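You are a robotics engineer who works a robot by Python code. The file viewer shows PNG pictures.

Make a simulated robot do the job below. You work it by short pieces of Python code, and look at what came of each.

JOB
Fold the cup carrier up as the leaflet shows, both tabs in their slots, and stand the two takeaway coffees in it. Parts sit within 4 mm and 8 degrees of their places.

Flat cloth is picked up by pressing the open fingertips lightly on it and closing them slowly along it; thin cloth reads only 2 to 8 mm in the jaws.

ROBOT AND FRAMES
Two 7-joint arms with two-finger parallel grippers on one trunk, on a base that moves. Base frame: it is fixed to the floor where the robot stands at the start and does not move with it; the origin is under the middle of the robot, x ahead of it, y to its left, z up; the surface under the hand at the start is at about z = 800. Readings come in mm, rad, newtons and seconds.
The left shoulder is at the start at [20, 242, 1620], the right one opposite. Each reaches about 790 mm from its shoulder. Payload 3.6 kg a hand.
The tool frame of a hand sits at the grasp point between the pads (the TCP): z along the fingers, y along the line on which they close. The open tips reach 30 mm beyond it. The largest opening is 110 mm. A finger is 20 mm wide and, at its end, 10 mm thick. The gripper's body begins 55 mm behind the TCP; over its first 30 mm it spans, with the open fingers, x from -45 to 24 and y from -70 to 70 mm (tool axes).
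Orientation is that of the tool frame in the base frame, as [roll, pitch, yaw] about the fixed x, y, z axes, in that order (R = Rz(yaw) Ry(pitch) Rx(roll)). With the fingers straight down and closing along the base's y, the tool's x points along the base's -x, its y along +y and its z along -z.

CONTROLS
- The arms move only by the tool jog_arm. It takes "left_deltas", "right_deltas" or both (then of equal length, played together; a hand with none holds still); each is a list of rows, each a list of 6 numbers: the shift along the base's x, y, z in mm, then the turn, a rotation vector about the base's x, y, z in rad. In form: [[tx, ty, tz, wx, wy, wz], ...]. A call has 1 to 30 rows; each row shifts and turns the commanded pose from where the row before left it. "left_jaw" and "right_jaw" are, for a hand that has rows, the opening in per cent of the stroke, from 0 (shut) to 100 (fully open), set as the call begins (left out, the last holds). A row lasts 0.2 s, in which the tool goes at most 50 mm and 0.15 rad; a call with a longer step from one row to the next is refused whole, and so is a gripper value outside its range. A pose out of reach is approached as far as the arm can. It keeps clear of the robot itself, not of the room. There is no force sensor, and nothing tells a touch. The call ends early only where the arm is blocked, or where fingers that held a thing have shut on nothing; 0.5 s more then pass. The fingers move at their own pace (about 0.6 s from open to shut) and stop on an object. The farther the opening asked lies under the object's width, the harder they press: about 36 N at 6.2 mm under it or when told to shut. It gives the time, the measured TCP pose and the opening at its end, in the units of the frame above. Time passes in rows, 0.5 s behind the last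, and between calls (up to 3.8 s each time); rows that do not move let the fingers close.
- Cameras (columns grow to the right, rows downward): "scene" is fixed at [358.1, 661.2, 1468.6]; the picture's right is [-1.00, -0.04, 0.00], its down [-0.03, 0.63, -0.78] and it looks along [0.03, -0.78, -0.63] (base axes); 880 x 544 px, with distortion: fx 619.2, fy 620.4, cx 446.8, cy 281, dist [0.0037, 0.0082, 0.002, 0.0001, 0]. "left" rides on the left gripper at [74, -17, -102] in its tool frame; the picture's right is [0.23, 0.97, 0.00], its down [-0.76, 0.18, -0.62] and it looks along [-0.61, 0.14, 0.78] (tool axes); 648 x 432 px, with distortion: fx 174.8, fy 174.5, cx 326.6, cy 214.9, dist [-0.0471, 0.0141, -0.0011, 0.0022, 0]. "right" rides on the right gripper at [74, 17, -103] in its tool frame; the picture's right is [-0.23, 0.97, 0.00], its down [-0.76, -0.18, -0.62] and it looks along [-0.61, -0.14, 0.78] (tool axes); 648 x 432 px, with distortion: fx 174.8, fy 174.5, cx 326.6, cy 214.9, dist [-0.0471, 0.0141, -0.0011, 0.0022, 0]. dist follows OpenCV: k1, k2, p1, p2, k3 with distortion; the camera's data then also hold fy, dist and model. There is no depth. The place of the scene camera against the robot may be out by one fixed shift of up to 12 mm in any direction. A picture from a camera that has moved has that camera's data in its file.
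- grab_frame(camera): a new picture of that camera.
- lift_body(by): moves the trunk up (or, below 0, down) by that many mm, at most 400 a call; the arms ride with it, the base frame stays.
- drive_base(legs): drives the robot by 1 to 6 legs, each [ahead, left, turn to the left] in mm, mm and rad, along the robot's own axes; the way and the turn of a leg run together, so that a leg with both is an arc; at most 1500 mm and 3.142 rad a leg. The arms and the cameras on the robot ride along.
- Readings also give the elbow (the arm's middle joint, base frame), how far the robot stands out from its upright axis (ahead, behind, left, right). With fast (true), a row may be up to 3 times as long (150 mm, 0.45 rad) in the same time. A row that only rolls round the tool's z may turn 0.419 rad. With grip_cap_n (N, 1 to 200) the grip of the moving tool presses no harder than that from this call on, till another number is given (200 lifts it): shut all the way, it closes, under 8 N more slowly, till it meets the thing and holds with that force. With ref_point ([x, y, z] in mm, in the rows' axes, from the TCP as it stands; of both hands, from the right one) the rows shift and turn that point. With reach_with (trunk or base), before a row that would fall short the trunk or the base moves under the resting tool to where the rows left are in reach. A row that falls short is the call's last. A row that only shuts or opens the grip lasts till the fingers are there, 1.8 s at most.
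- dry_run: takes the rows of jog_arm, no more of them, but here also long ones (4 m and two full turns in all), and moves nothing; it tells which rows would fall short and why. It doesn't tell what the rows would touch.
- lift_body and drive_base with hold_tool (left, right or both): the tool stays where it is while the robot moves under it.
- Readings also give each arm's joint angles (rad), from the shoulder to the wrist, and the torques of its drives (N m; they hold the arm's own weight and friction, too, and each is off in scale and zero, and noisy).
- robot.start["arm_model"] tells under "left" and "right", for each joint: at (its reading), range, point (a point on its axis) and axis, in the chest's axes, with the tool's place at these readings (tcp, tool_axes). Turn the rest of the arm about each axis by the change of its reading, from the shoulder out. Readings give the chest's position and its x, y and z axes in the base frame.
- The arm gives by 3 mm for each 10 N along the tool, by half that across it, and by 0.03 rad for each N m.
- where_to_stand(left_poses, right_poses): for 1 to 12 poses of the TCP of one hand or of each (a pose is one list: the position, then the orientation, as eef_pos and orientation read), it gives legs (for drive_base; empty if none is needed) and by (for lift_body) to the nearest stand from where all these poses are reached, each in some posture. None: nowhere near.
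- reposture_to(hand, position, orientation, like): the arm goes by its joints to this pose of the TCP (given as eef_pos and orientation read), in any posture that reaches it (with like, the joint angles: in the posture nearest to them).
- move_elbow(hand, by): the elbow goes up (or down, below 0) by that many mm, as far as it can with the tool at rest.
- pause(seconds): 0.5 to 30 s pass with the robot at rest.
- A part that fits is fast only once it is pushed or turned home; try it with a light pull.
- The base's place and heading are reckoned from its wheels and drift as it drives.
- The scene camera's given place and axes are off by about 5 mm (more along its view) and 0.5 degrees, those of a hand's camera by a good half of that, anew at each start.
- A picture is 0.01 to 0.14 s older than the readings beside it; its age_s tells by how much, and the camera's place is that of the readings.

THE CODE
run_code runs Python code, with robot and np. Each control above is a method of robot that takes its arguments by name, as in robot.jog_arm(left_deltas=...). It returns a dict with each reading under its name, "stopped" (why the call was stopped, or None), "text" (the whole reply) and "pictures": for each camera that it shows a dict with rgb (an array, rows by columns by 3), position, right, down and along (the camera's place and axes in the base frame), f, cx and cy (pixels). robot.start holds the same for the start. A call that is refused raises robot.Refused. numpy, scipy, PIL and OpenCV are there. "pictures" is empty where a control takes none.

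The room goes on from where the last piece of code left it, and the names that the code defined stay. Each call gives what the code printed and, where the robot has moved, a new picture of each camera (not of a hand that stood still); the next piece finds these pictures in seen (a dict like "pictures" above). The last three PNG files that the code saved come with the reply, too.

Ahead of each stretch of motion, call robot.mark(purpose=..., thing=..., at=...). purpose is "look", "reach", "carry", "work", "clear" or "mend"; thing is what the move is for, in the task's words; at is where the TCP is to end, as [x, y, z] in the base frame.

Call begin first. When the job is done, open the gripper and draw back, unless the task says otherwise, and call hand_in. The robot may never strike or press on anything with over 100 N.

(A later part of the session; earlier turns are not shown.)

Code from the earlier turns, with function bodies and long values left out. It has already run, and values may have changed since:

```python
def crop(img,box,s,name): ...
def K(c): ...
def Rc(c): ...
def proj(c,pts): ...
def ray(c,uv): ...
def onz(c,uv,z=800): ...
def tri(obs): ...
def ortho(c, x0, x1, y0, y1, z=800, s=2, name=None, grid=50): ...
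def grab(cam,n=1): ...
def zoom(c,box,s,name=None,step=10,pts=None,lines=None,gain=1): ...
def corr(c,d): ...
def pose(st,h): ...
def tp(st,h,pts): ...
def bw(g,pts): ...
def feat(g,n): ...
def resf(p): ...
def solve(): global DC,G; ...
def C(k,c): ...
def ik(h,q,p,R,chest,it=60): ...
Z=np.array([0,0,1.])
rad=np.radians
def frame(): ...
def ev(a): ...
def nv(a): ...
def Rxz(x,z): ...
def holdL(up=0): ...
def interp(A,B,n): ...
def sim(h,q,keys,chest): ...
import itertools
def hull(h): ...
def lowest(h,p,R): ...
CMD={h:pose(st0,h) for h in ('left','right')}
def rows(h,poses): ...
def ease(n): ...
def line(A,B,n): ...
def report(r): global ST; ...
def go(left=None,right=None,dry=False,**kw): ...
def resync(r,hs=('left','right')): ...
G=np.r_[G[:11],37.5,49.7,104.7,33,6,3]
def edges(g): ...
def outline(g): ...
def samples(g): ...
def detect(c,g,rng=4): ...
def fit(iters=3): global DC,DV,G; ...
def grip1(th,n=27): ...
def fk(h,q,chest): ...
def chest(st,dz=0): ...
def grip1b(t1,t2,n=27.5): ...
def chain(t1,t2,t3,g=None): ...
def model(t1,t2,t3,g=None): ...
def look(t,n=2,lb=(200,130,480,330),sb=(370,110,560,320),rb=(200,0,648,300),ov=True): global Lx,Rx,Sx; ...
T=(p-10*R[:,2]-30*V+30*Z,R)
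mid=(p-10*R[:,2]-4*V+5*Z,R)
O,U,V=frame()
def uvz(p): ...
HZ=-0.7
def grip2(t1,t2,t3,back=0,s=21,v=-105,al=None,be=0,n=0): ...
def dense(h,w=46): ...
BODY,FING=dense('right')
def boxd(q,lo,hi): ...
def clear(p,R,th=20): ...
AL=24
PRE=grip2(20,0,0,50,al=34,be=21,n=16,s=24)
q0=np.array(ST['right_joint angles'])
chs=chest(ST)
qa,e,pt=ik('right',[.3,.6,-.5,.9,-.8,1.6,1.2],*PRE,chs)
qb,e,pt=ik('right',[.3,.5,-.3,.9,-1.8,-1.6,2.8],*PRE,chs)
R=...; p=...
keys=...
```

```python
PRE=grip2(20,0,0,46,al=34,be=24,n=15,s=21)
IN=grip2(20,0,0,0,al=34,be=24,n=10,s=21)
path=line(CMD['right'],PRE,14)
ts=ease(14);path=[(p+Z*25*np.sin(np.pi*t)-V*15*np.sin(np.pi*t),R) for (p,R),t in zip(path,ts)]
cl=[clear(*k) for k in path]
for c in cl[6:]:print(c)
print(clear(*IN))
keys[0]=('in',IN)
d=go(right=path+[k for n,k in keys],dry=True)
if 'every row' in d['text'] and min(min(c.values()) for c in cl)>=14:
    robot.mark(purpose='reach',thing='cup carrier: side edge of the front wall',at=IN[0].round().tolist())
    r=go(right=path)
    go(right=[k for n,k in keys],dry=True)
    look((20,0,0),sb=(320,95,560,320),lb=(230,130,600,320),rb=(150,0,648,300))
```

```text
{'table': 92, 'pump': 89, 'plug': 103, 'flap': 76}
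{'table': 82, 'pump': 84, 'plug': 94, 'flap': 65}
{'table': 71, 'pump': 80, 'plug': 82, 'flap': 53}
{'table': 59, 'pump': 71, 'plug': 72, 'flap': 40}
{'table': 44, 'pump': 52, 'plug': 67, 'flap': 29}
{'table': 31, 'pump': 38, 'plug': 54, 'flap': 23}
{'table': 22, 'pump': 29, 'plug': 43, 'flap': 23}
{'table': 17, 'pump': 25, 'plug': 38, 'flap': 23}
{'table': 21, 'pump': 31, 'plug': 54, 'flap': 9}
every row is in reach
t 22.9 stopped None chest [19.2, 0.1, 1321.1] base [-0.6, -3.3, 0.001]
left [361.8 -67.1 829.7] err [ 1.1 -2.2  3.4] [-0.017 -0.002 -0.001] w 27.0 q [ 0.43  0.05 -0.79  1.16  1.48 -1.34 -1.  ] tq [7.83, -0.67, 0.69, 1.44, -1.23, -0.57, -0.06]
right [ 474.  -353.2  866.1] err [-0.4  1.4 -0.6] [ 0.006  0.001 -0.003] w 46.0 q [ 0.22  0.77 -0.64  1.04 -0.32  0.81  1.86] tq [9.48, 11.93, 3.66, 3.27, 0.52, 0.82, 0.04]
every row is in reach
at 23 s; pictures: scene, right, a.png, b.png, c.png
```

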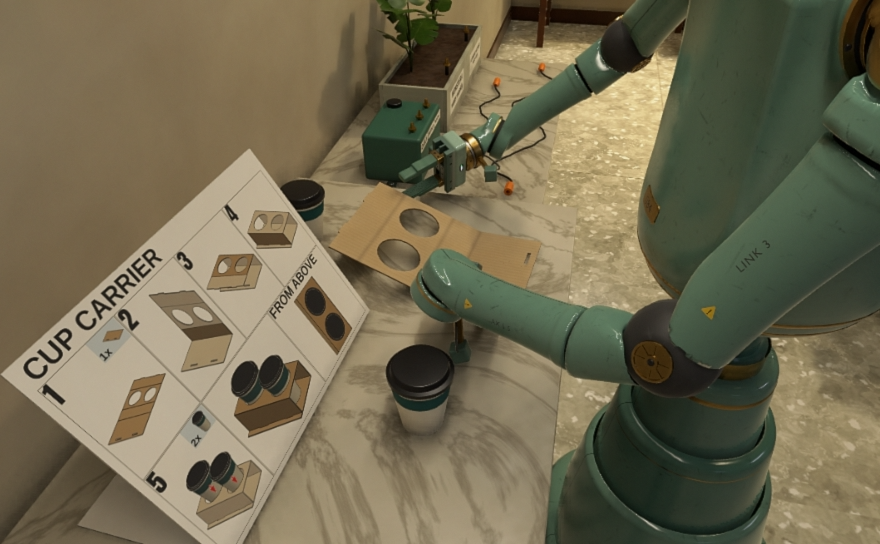

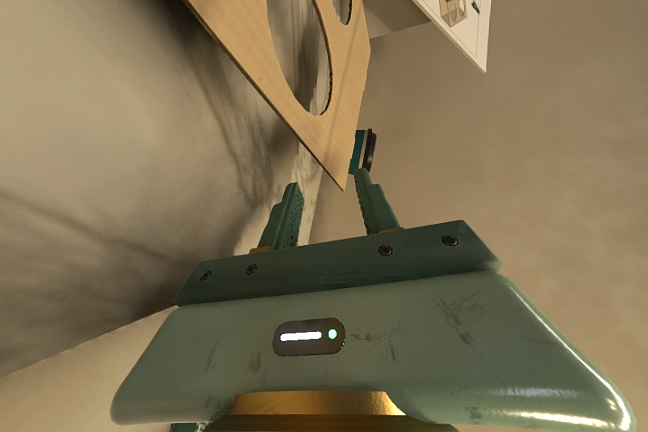

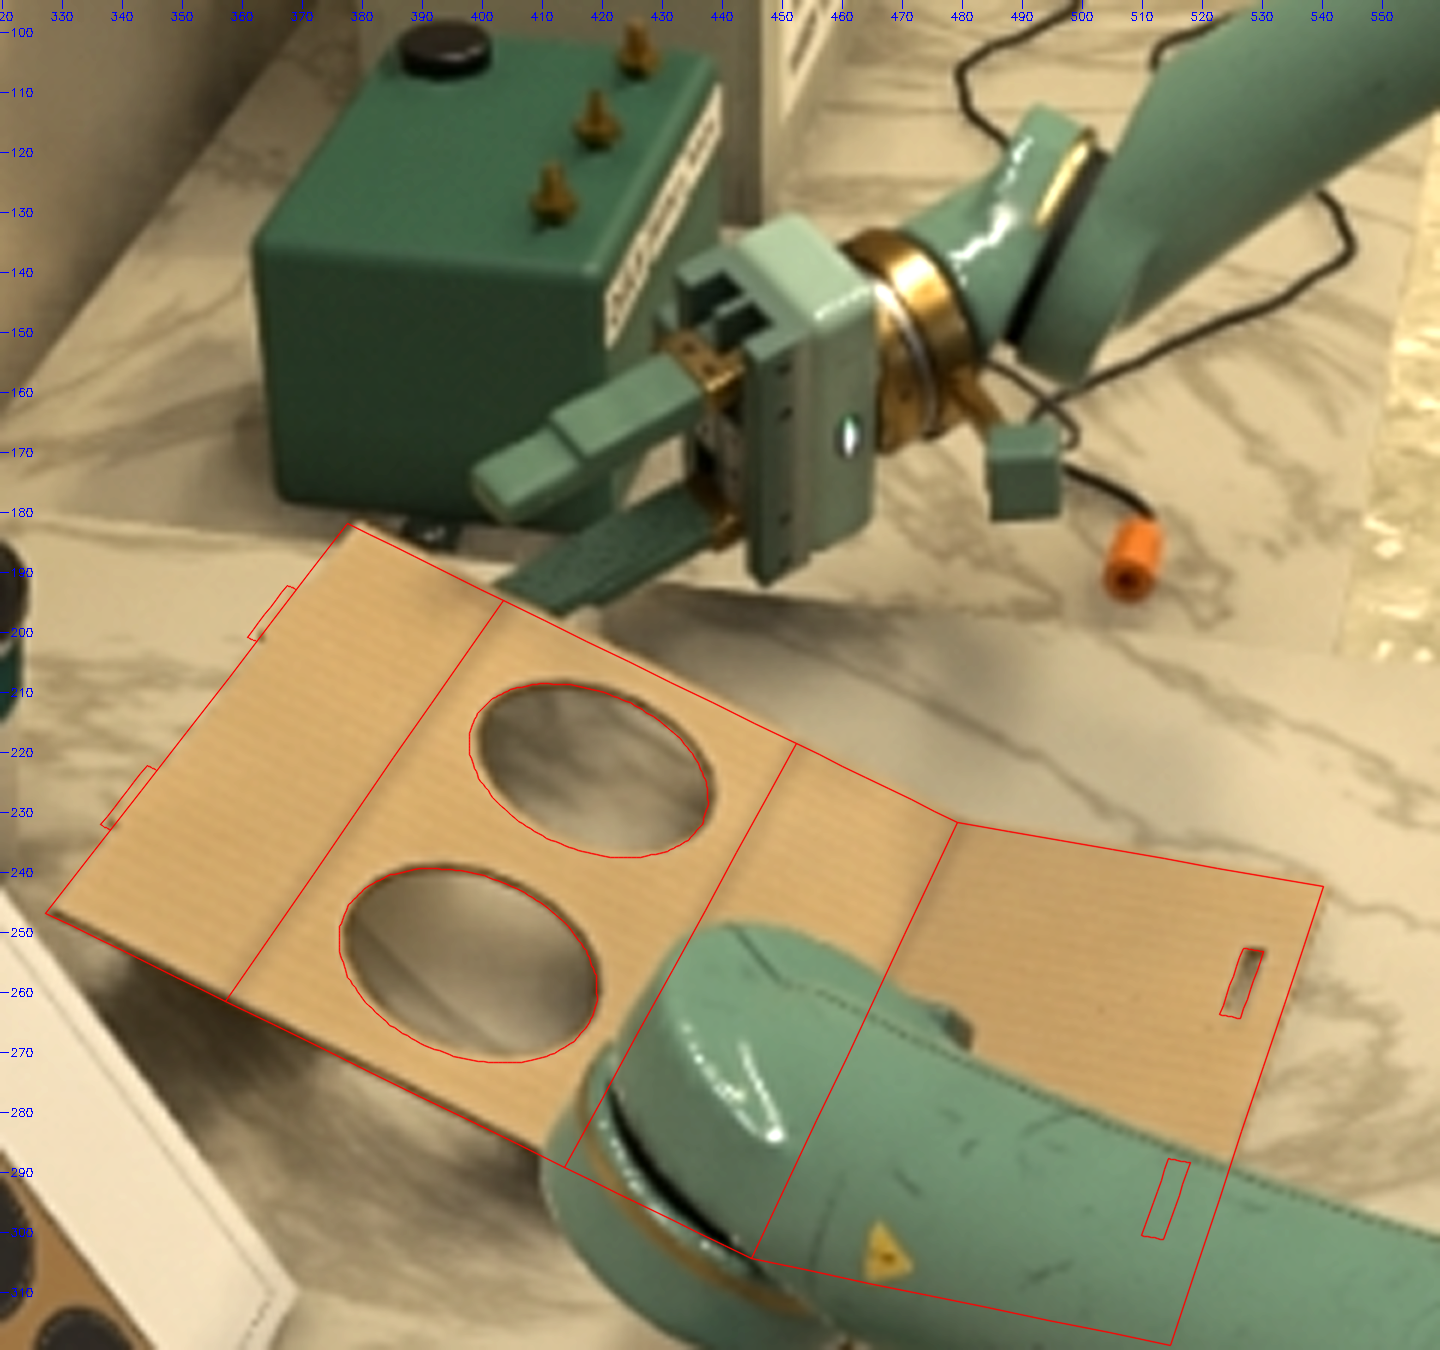

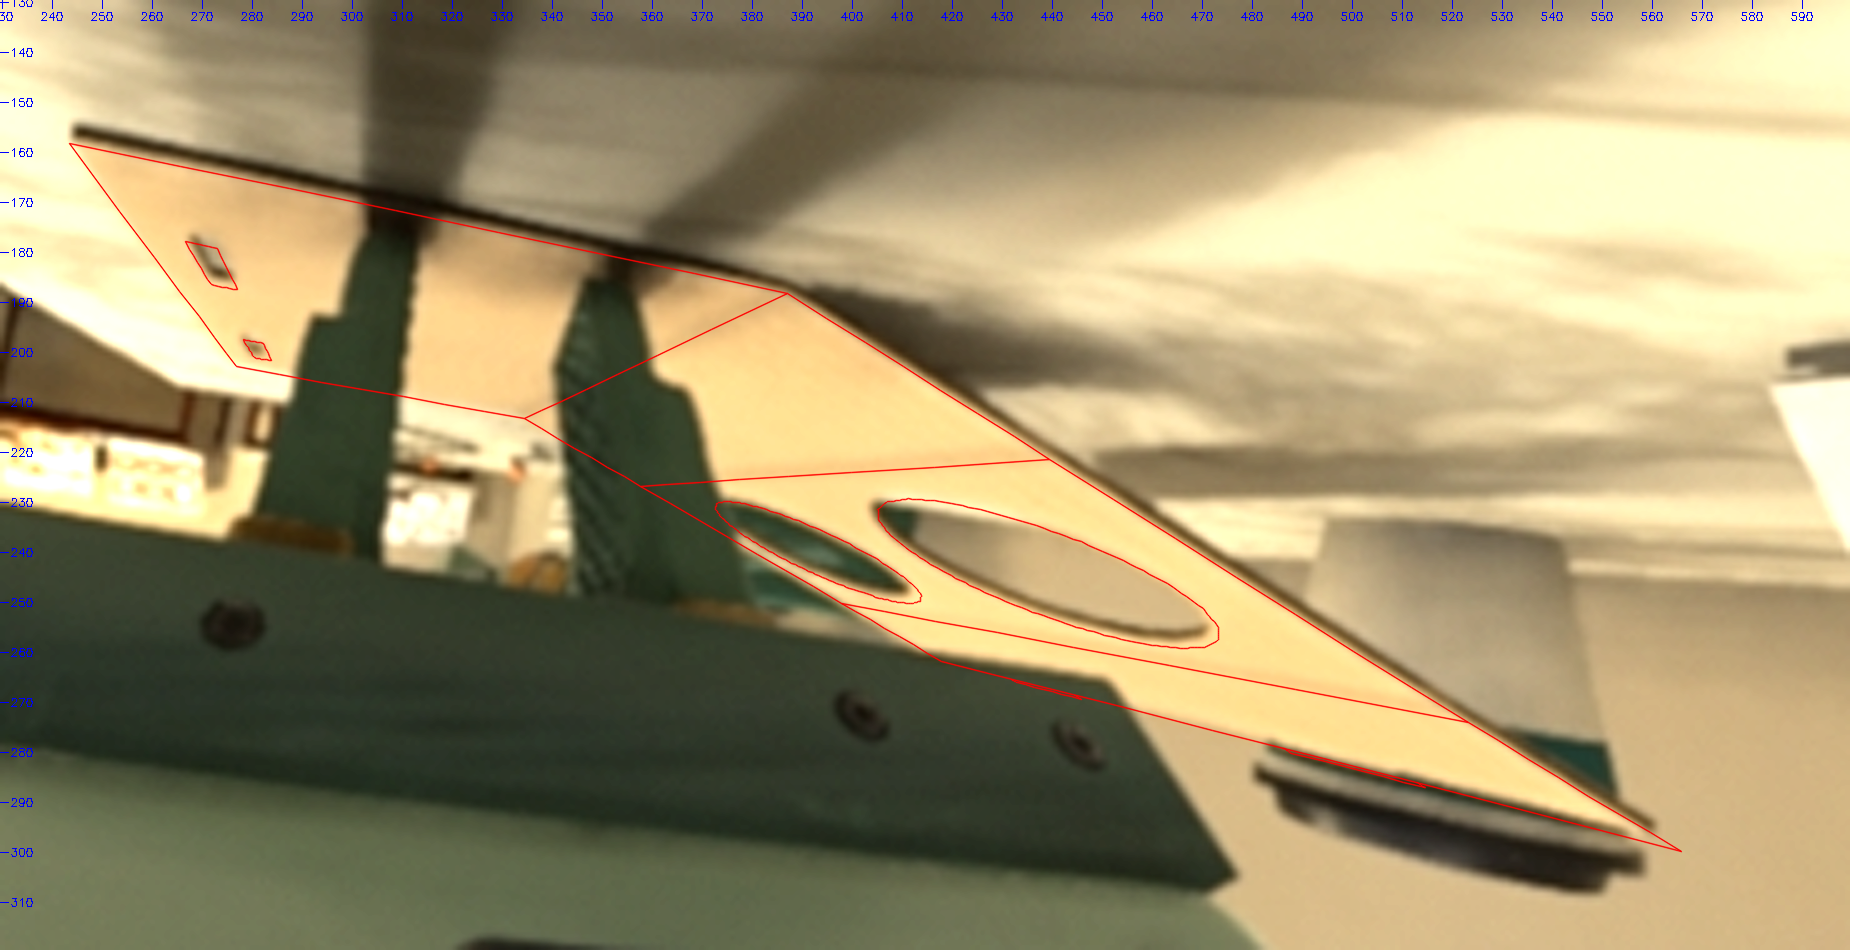

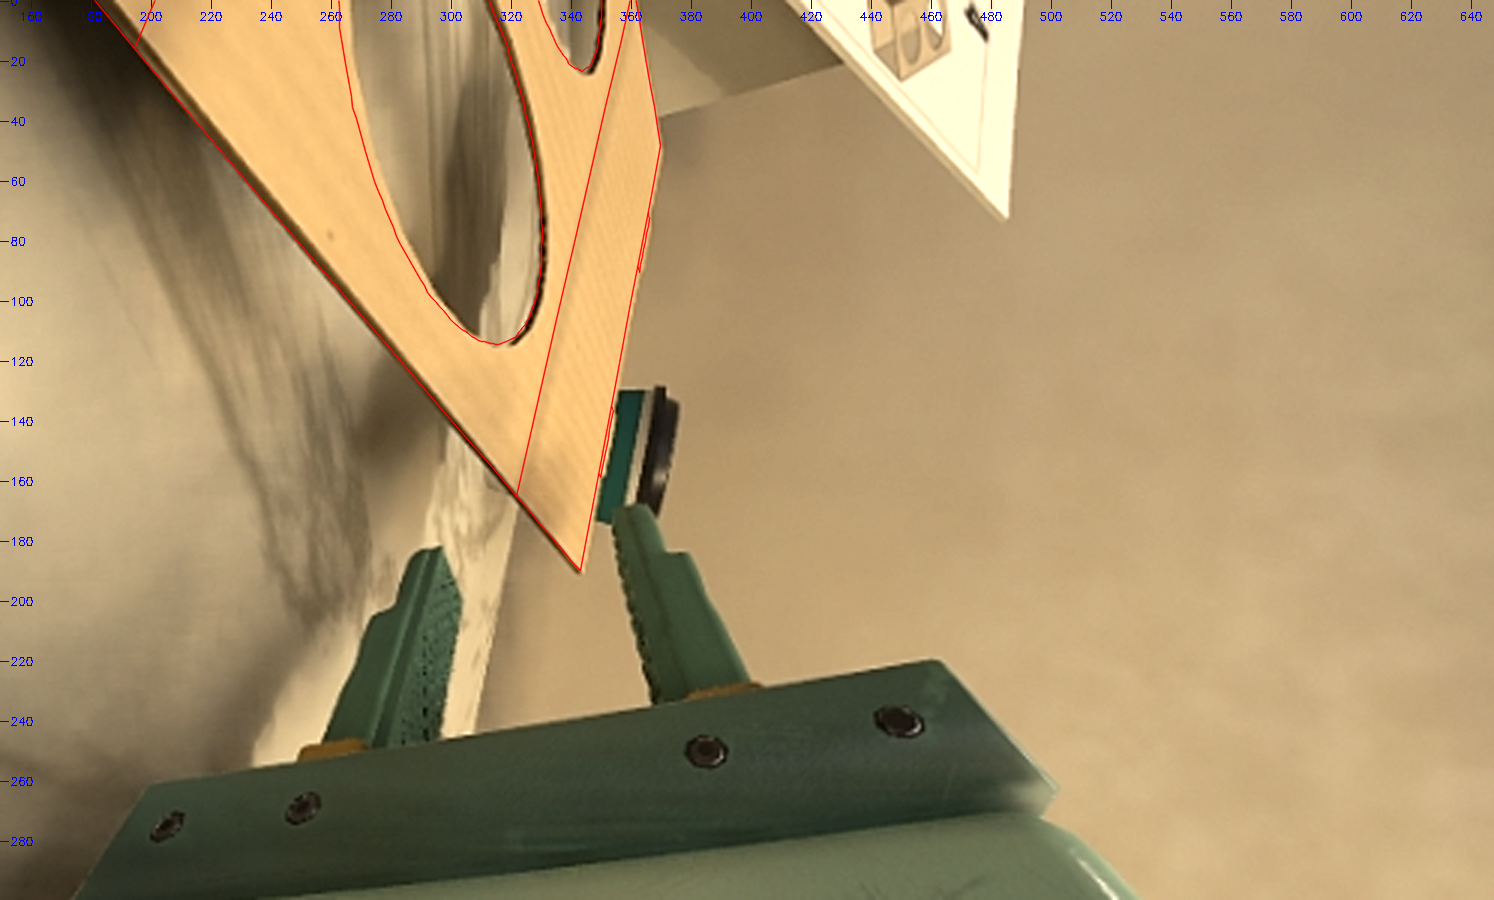

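```python
p1=line(CMD['right'],IN,4)
p2=[grip2(20+36*t,0,0,al=34-10*t,be=24*(1-t),n=10*(1-t),s=20.5) for t in ease(10)]
cl=[clear(*k) for k in p1+p2];print([(c['table'],c['pump'],c['plug']) for c in cl])
d=go(right=p1+p2+[k for n,k in keys[2:]],dry=True)
if 'every row' in d['text'] and min(c['table'] for c in cl)>=14:
    r=go(right=p1)
    robot.mark(purpose='work',thing='cup carrier: raise the back wall',at=grip2(90,0,0)[0].round().tolist())
    if r['stopped'] is None: r=go(right=p2,right_jaw=24)
    if r['stopped'] is None: r=go(right=[CMD['right']],right_jaw=0,grip_cap_n=30)
    look((56,0,0),sb=(340,95,560,320),rb=(150,0,500,300))
```

```text
[(18, 27, 40), (19, 27, 43), (20, 29, 49), (21, 31, 54), (23, 31, 51), (26, 32, 45), (32, 32, 37), (36, 34, 33), (37, 34, 29), (34, 33, 28), (32, 33, 27), (31, 34, 28), (31, 35, 31), (31, 35, 32)]
every row is in reach
t 24.2 stopped None chest [19.1, -0.0, 1321.1] base [-0.6, -3.3, 0.001]
left [361.8 -67.1 829.7] err [ 1.1 -2.2  3.4] [-0.018 -0.002 -0.003] w 27.0 q [ 0.43  0.05 -0.79  1.16  1.48 -1.34 -1.  ] tq [7.74, -0.15, 0.45, 1.72, -1.12, -0.57, -0.04]
right [ 507.7 -325.7  870.2] err [-1.4 -1.4 -0.6] [ 0.004 -0.002 -0.001] w 46.0 q [ 0.33  0.7  -0.7   1.   -0.34  0.74  1.91] tq [11.0, 10.38, 3.51, 3.59, 0.48, 0.75, 0.04]
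t 26.7 stopped None chest [19.2, -0.0, 1321.1] base [-0.6, -3.3, 0.001]
left [361.8 -67.1 829.7] err [ 1.1 -2.2  3.4] [-0.018 -0.002 -0.003] w 27.0 q [ 0.43  0.05 -0.79  1.16  1.48 -1.34 -1.  ] tq [7.63, -0.29, 0.6, 1.55, -1.21, -0.58, -0.06]
right [ 447.8 -308.4  946.3] err [ 0.1 -0.2 -0.7] [-0.001  0.007  0.003] w 26.0 q [ 0.44  0.6  -0.7   0.64 -0.73  1.9   0.84] tq [11.79, 9.69, 2.65, 2.86, 0.74, 0.96, 0.03]
t 27.6 stopped None chest [19.2, -0.1, 1321.1] base [-0.6, -3.3, 0.001]
left [361.8 -67.2 829.7] err [ 1.1 -2.3  3.4] [-0.018 -0.002 -0.003] w 27.0 q [ 0.43  0.05 -0.79  1.16  1.48 -1.34 -1.  ] tq [7.53, -0.08, 0.45, 1.67, -1.14, -0.55, -0.07]
right [ 447.3 -308.   946.4] err [-0.4  0.2 -0.6] [-0.002  0.008  0.002] w 2.4 q [ 0.43  0.61 -0.69  0.65 -0.72  1.89  0.85] tq [12.18, 9.74, 2.81, 3.2, 0.89, 1.29, 0.12]
at 28 s; pictures: scene, right, a.png, b.png, c.png
```

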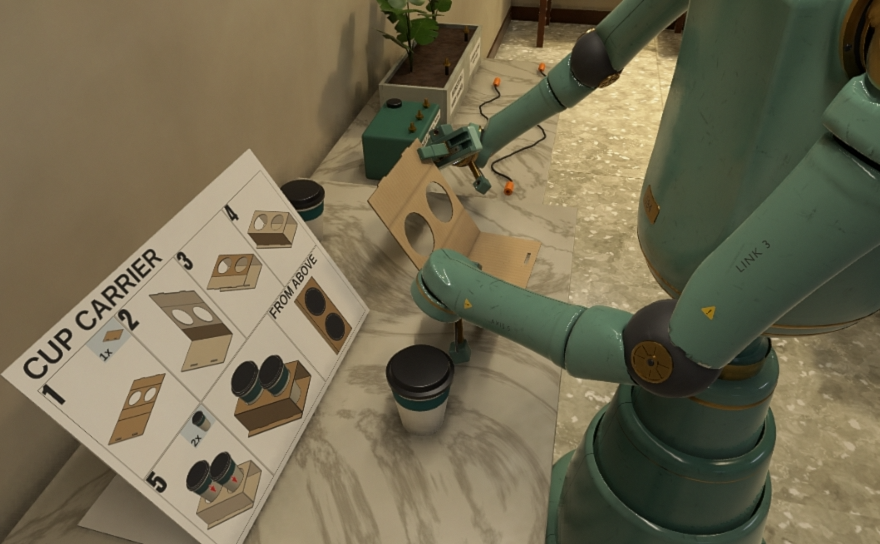

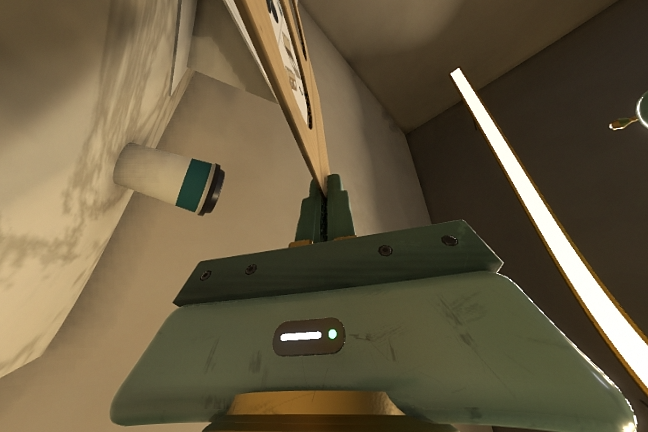

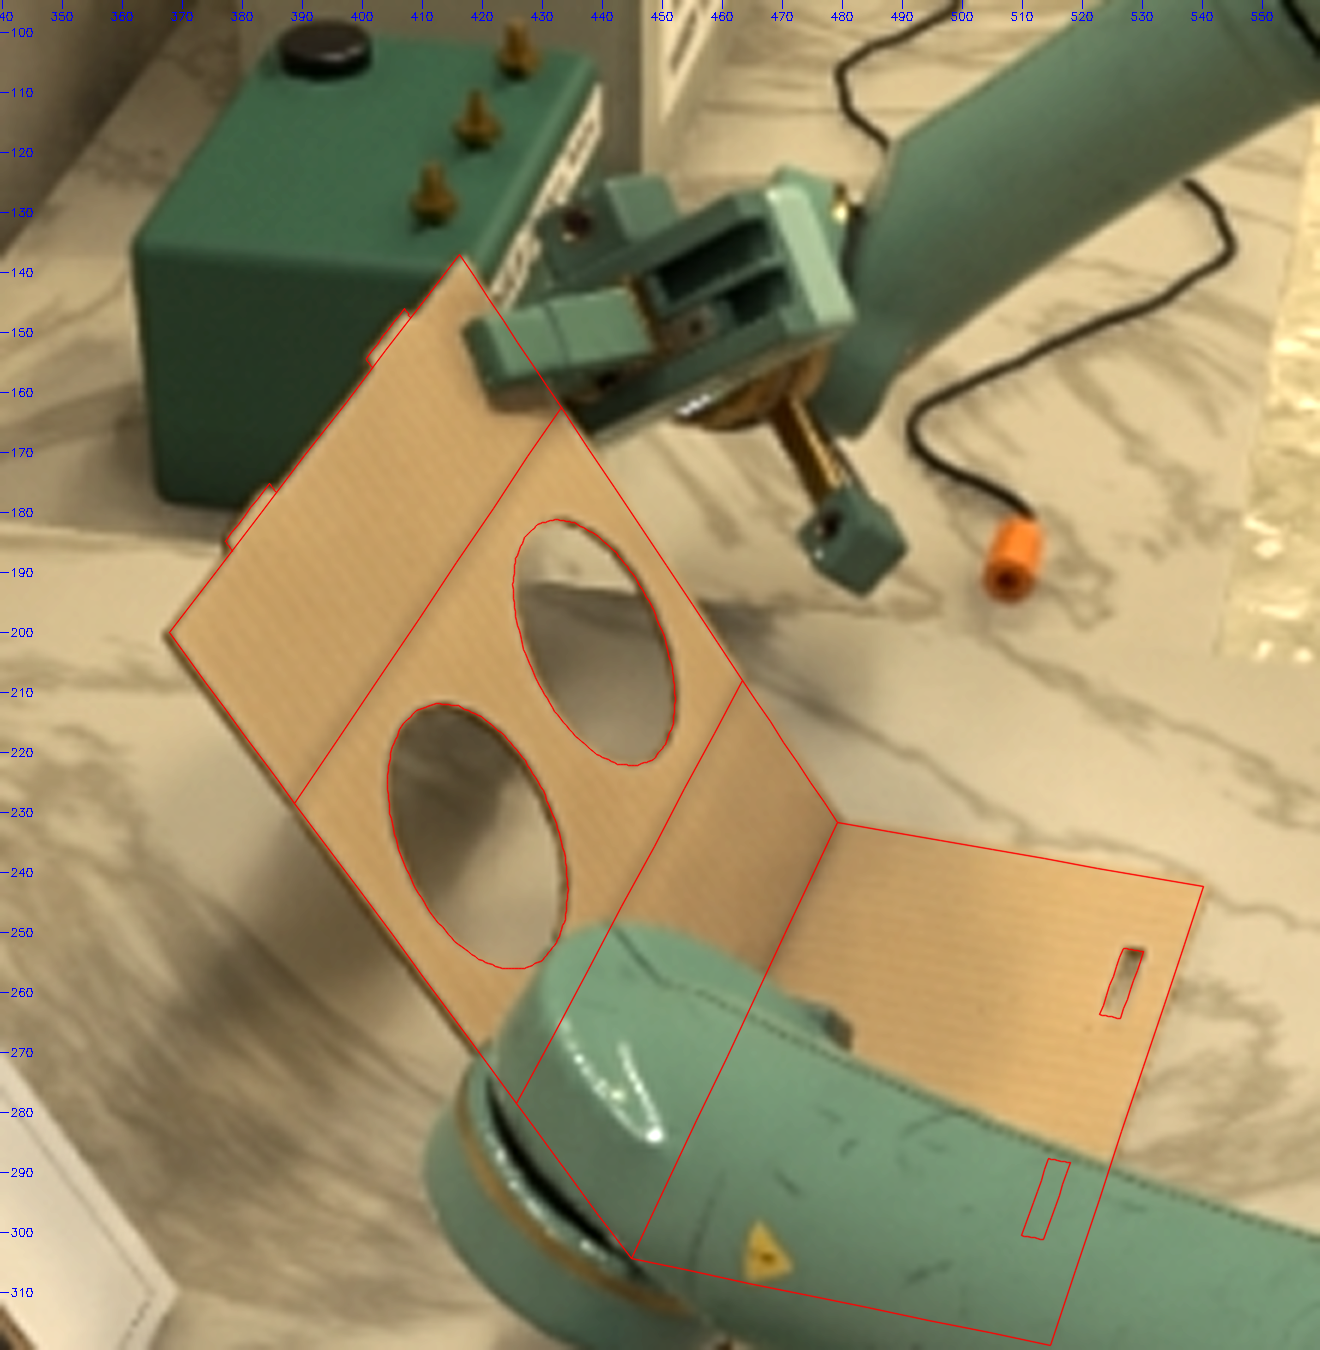

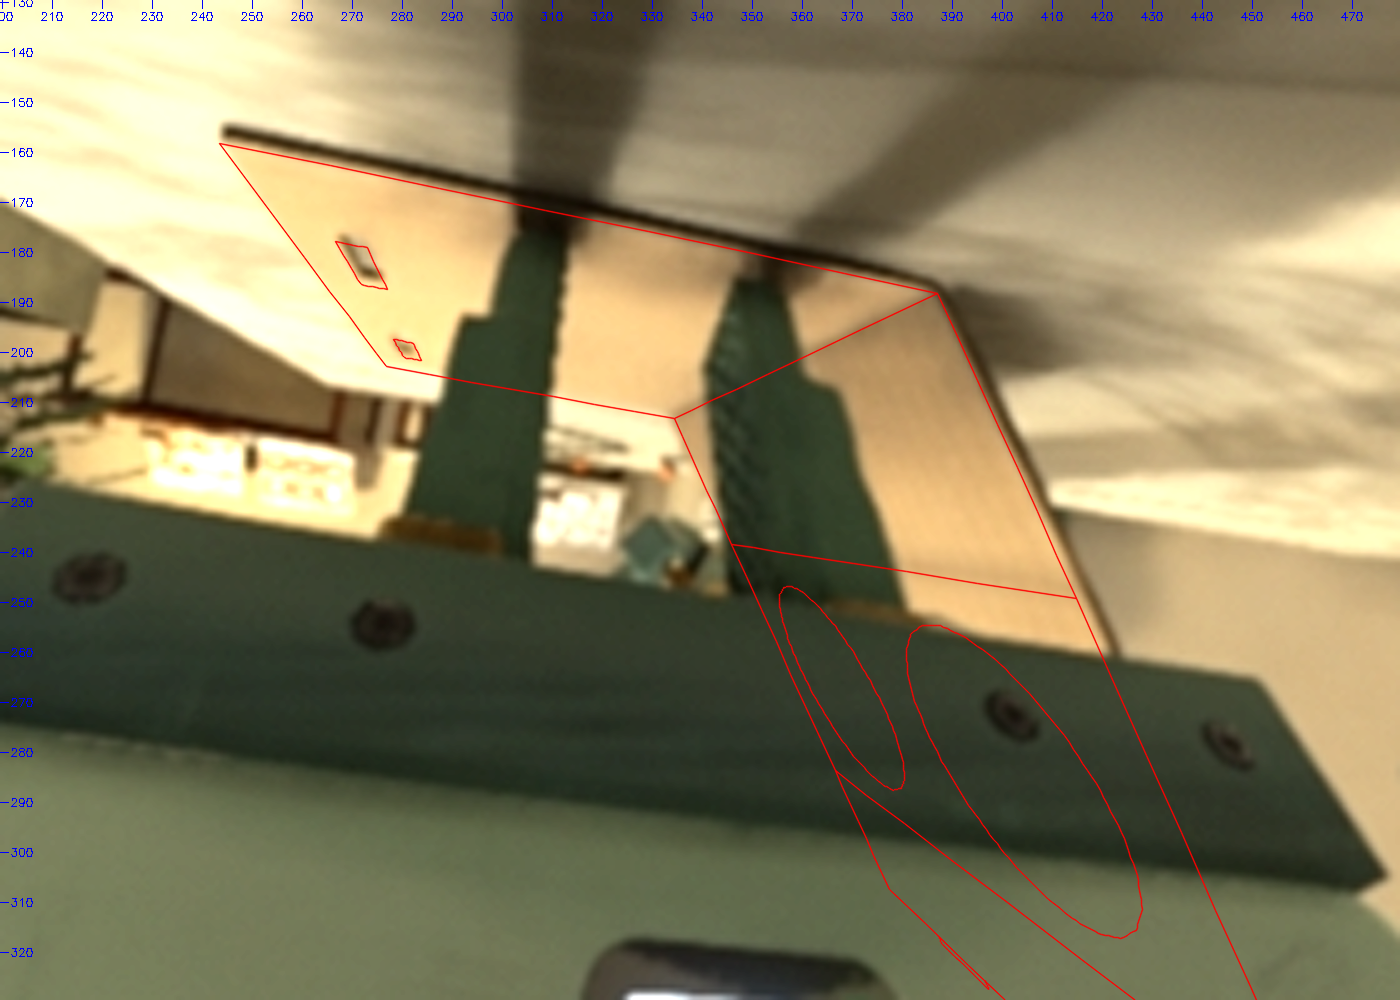

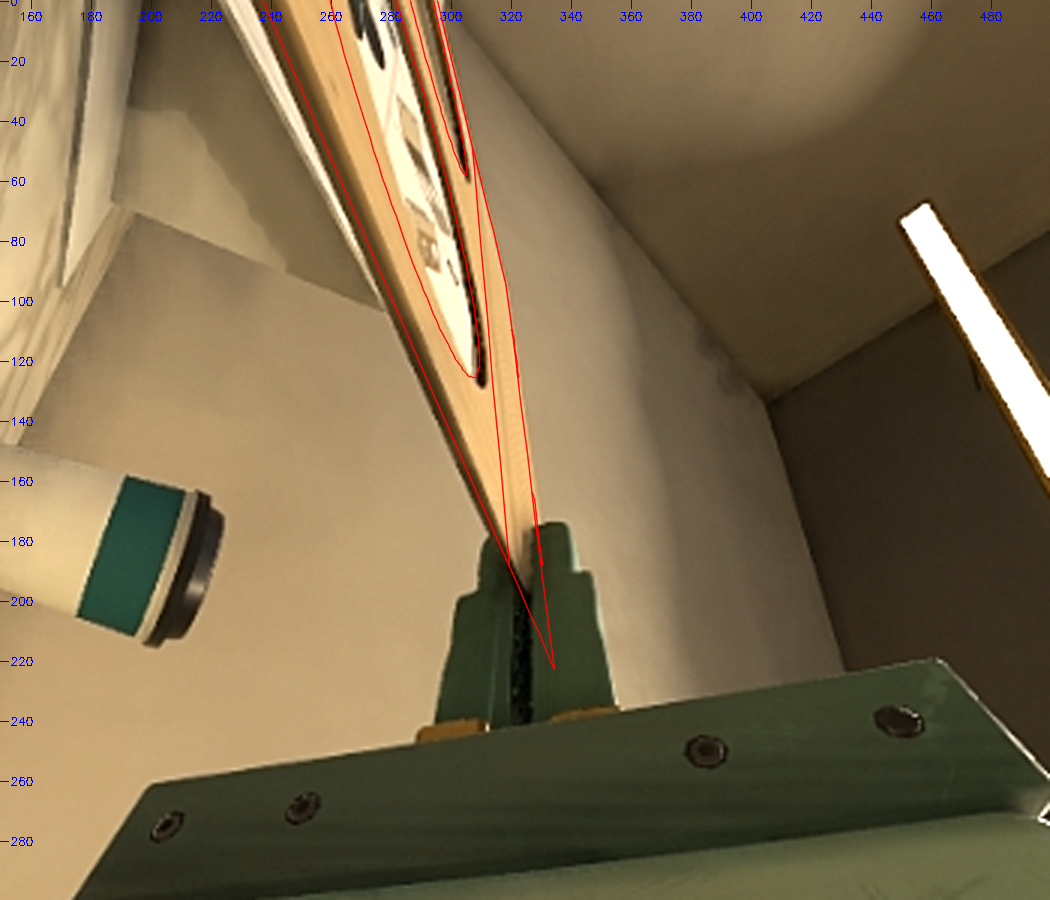

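```python
from scipy.interpolate import PchipInterpolator as Pc
KEY=np.array([(56,0,0),(76,4,0),(89,12,0),(90,35,0),(90,62,1),(90,71,12),(90,76,45),(90,84,72),(90,84,96)],float)
fa=Pc(KEY.sum(1),KEY)
g2=lambda *t,**k:grip2(*t,**{'s':20.3,**k})
pa=[g2(*fa(56+(165-56)*t)) for t in ease(18)]
pb=[g2(*fa(165+(270-165)*t)) for t in ease(18)]
BODY,FING=dense('right',3)
cl=[clear(*k) for k in pa+pb];print([(c['table'],c['plug']) for c in cl])
d=go(right=pa[::2]+pb[1::2]+[g2(90,90,90)],dry=True)
if 'every row' in d['text'] and min(min(c['table'],c['plug']) for c in cl)>=12:
    robot.mark(purpose='work',thing='cup carrier: back wall up, top over',at=pa[-1][0].round().tolist())
    r=go(right=pa)
    look(tuple(fa(165)),sb=(380,110,600,320),rb=(150,0,500,300))
```

```text
[(33, 32), (36, 31), (39, 31), (40, 30), (40, 30), (41, 29), (37, 29), (34, 28), (31, 27), (27, 25), (24, 22), (22, 19), (20, 15), (20, 12), (20, 11), (23, 10), (27, 10), (27, 10), (27, 11), (27, 12), (28, 16), (29, 19), (26, 26), (24, 32), (22, 38), (22, 43), (21, 47), (20, 50), (21, 53), (22, 56), (24, 61), (24, 66), (24, 70), (25, 73), (25, 76), (26, 77)]
every row is in reach
at 28 s; pictures: scene
```

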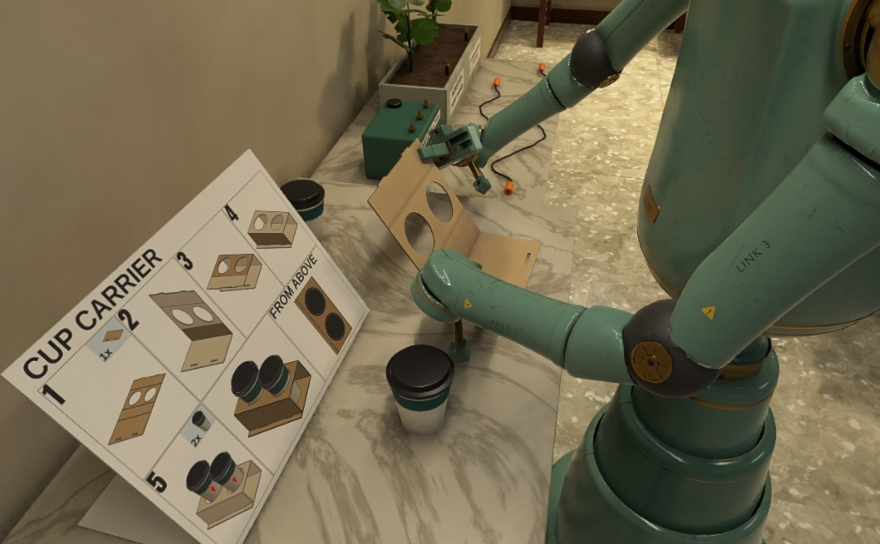

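```python
KEY=np.array([(56,0,0),(76,4,0),(89,12,0),(90,35,0),(90,56,4),(90,67,16),(90,75,46),(90,84,72),(90,84,96)],float)
fa=Pc(KEY.sum(1),KEY)
pa=[g2(*fa(56+(165-56)*t)) for t in ease(18)]
pb=[g2(*fa(165+(270-165)*t)) for t in ease(18)]
cl=[clear(*k) for k in pa+pb];print([(c['table'],c['plug']) for c in cl])
d=go(right=pa[::2]+pb[1::2]+[g2(90,90,90)],dry=True)
if 'every row' in d['text'] and min(min(c['table'],c['plug']) for c in cl)>=12:
    robot.mark(purpose='work',thing='cup carrier: back wall up, top over',at=pa[-1][0].round().tolist())
    r=go(right=pa)
    look(tuple(fa(165)),sb=(380,110,600,320),rb=(150,0,500,300))
```

```text
[(33, 32), (36, 31), (39, 31), (40, 30), (40, 30), (41, 29), (37, 29), (34, 28), (30, 27), (27, 25), (24, 22), (22, 20), (22, 17), (24, 16), (27, 16), (31, 16), (34, 16), (34, 17), (34, 17), (34, 19), (34, 21), (34, 24), (30, 30), (27, 35), (25, 40), (24, 44), (22, 49), (21, 51), (21, 53), (22, 57), (24, 61), (24, 65), (24, 70), (25, 73), (25, 76), (26, 77)]
every row is in reach
t 31.8 stopped None chest [18.9, -0.1, 1320.7] base [-0.6, -3.3, 0.001]
left [361.5 -67.1 829.7] err [ 0.8 -2.2  3.4] [-0.018 -0.002 -0.003] w 27.0 q [ 0.43  0.05 -0.79  1.17  1.48 -1.34 -1.  ] tq [7.41, 0.11, 0.64, 1.99, -1.11, -0.55, -0.03]
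right [ 242.9 -255.7  907. ] err [-3.6 -0.2  0.3] [0.006 0.008 0.017] w 2.0 q [ 0.06  0.78 -0.61  1.17 -1.33  2.05 -1.13] tq [7.81, 10.64, 3.77, 2.81, 1.22, 0.25, -0.23]
at 32 s; pictures: scene, right, a.png, b.png, c.png
```

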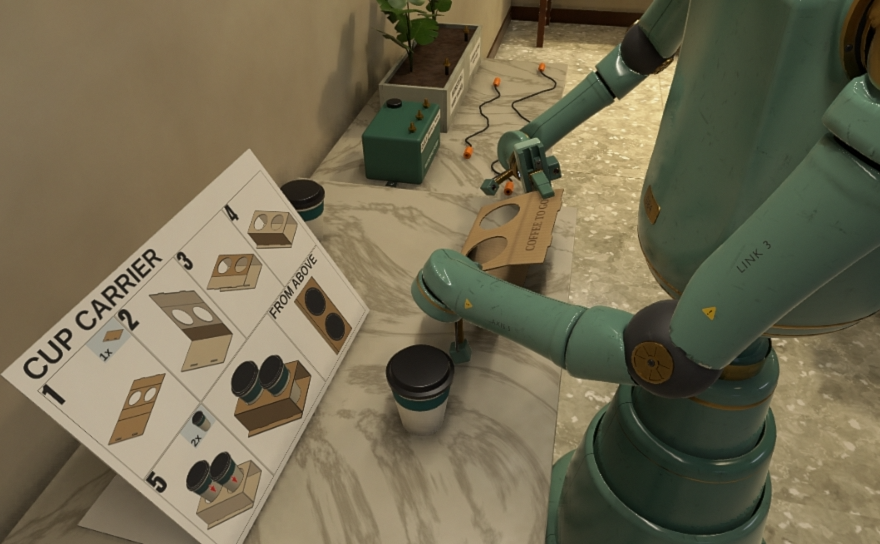

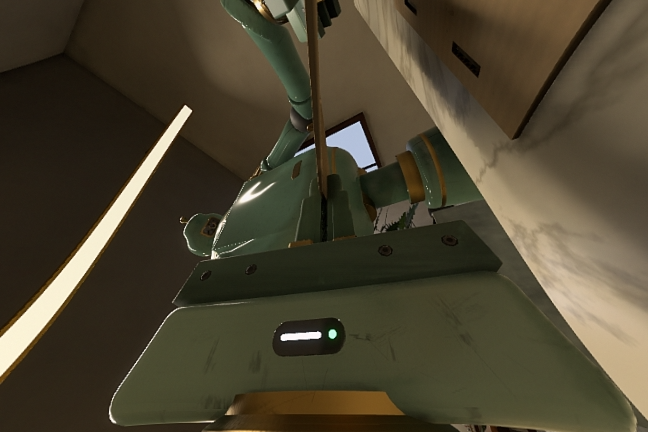

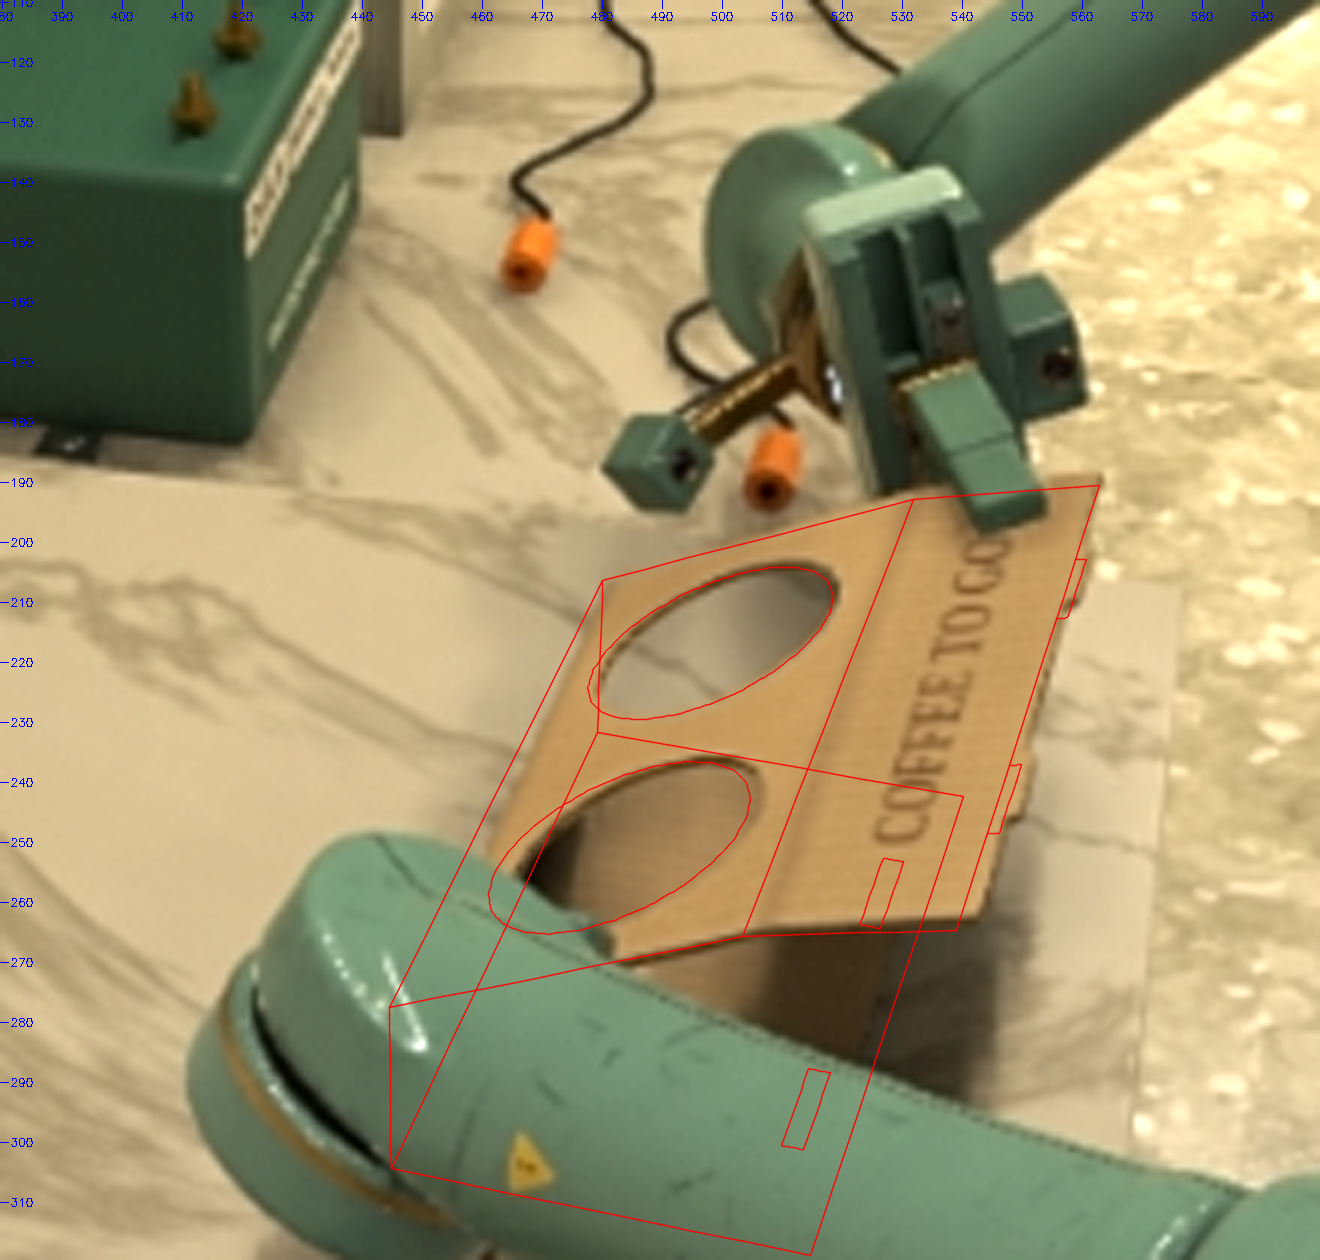

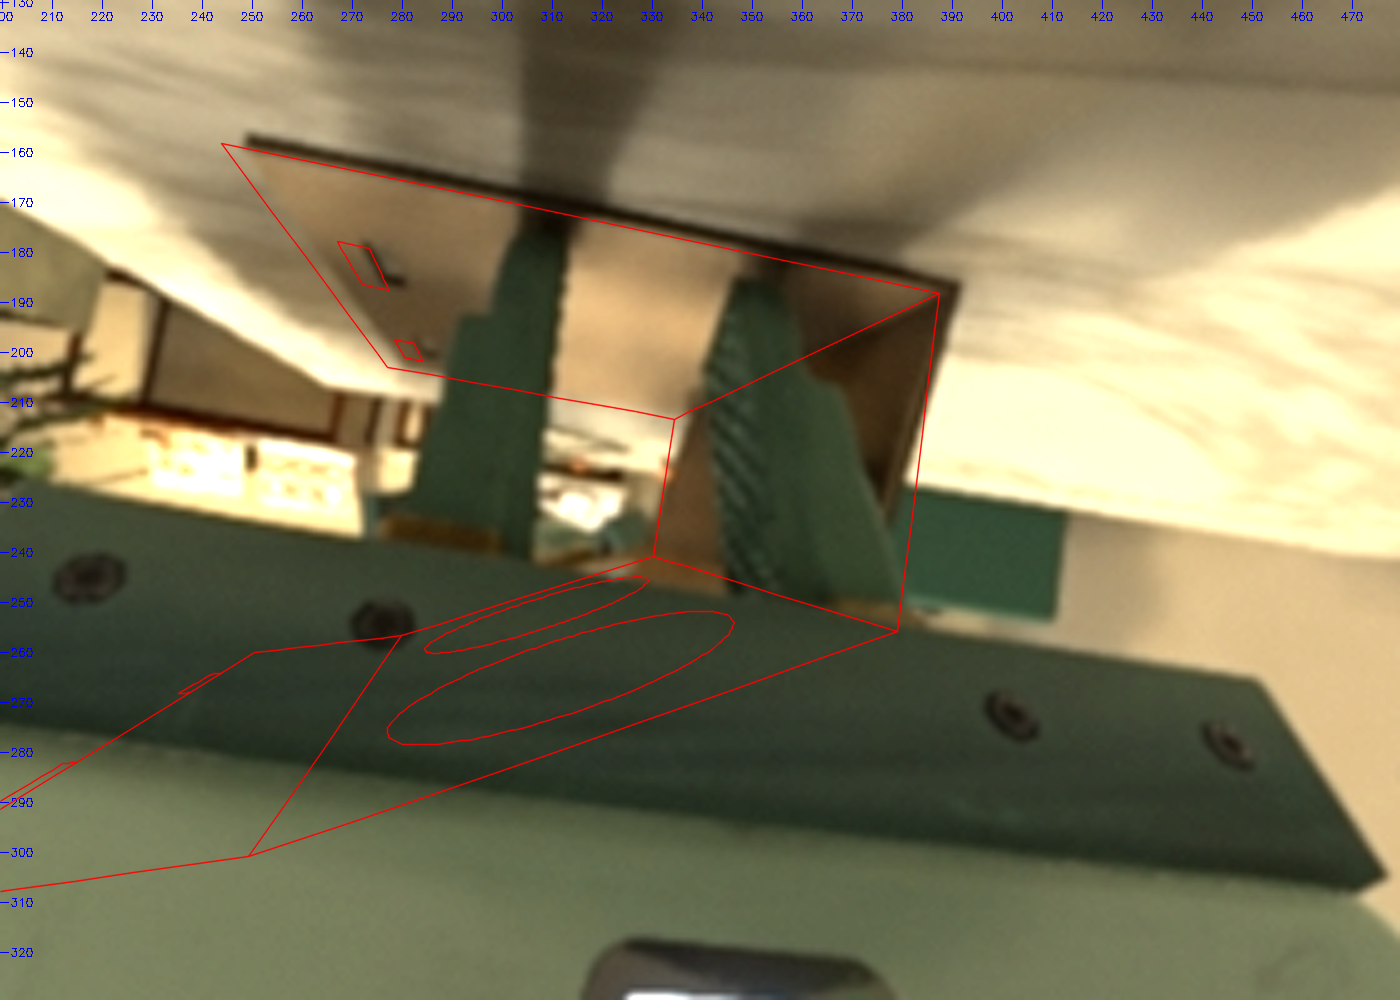

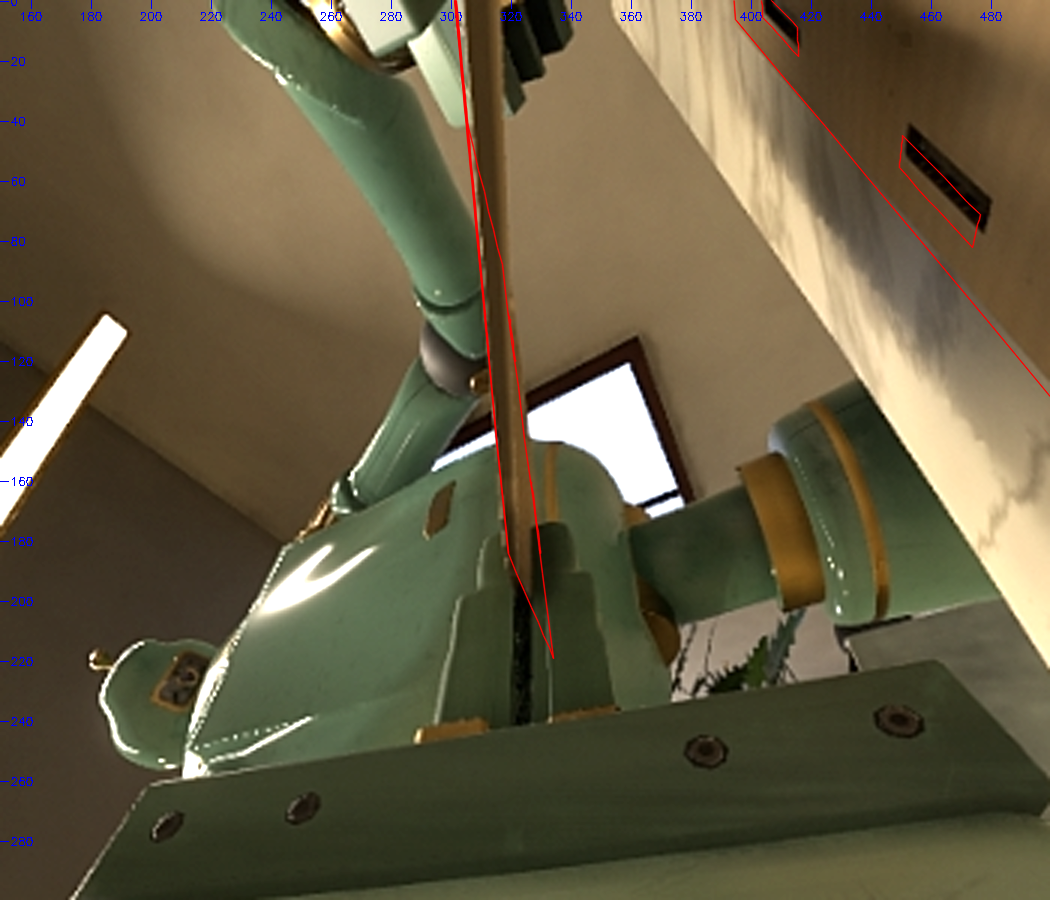

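```python
Oold=O.copy()
G[0:2]+=3.8*U[:2];G[2]+=0.003
O,U,V=frame()
ts=ease(18)
pb=[g2(*fa(165+(270-165)*t)) for t in ts]
off=CMD['right'][0]-g2(*fa(165))[0]
pb=[(p+off*max(0,1-3*t),R) for (p,R),t in zip(pb,ts)]
robot.mark(purpose='work',thing='cup carrier: front wall down, tabs over their slots',at=pb[-1][0].round().tolist())
r=go(right=pb)
look((90,84,96),sb=(420,130,600,320),lb=(225,140,415,270),rb=(200,0,600,300))
zoom(Lx,(230,145,330,245),12,'b.png',gain=2.2)
```

```text
t 35.6 stopped None chest [18.6, 0.1, 1321.5] base [-0.6, -3.3, 0.001]
left [361.5 -67.  829.7] err [ 0.8 -2.1  3.4] [-0.018 -0.004 -0.001] w 27.0 q [ 0.43  0.05 -0.79  1.16  1.48 -1.34 -1.  ] tq [7.68, -0.76, 0.58, 1.82, -1.13, -0.55, -0.05]
right [ 257.7 -258.4  847.3] err [-1.5  0.8  0.2] [0.004 0.006 0.011] w 2.2 q [-0.31  0.74 -0.22  1.53 -1.43  1.22 -2.3 ] tq [4.26, 9.13, 4.12, 3.84, 0.99, -0.41, 0.03]
at 36 s; pictures: scene, right, a.png, c.png, b.png
```

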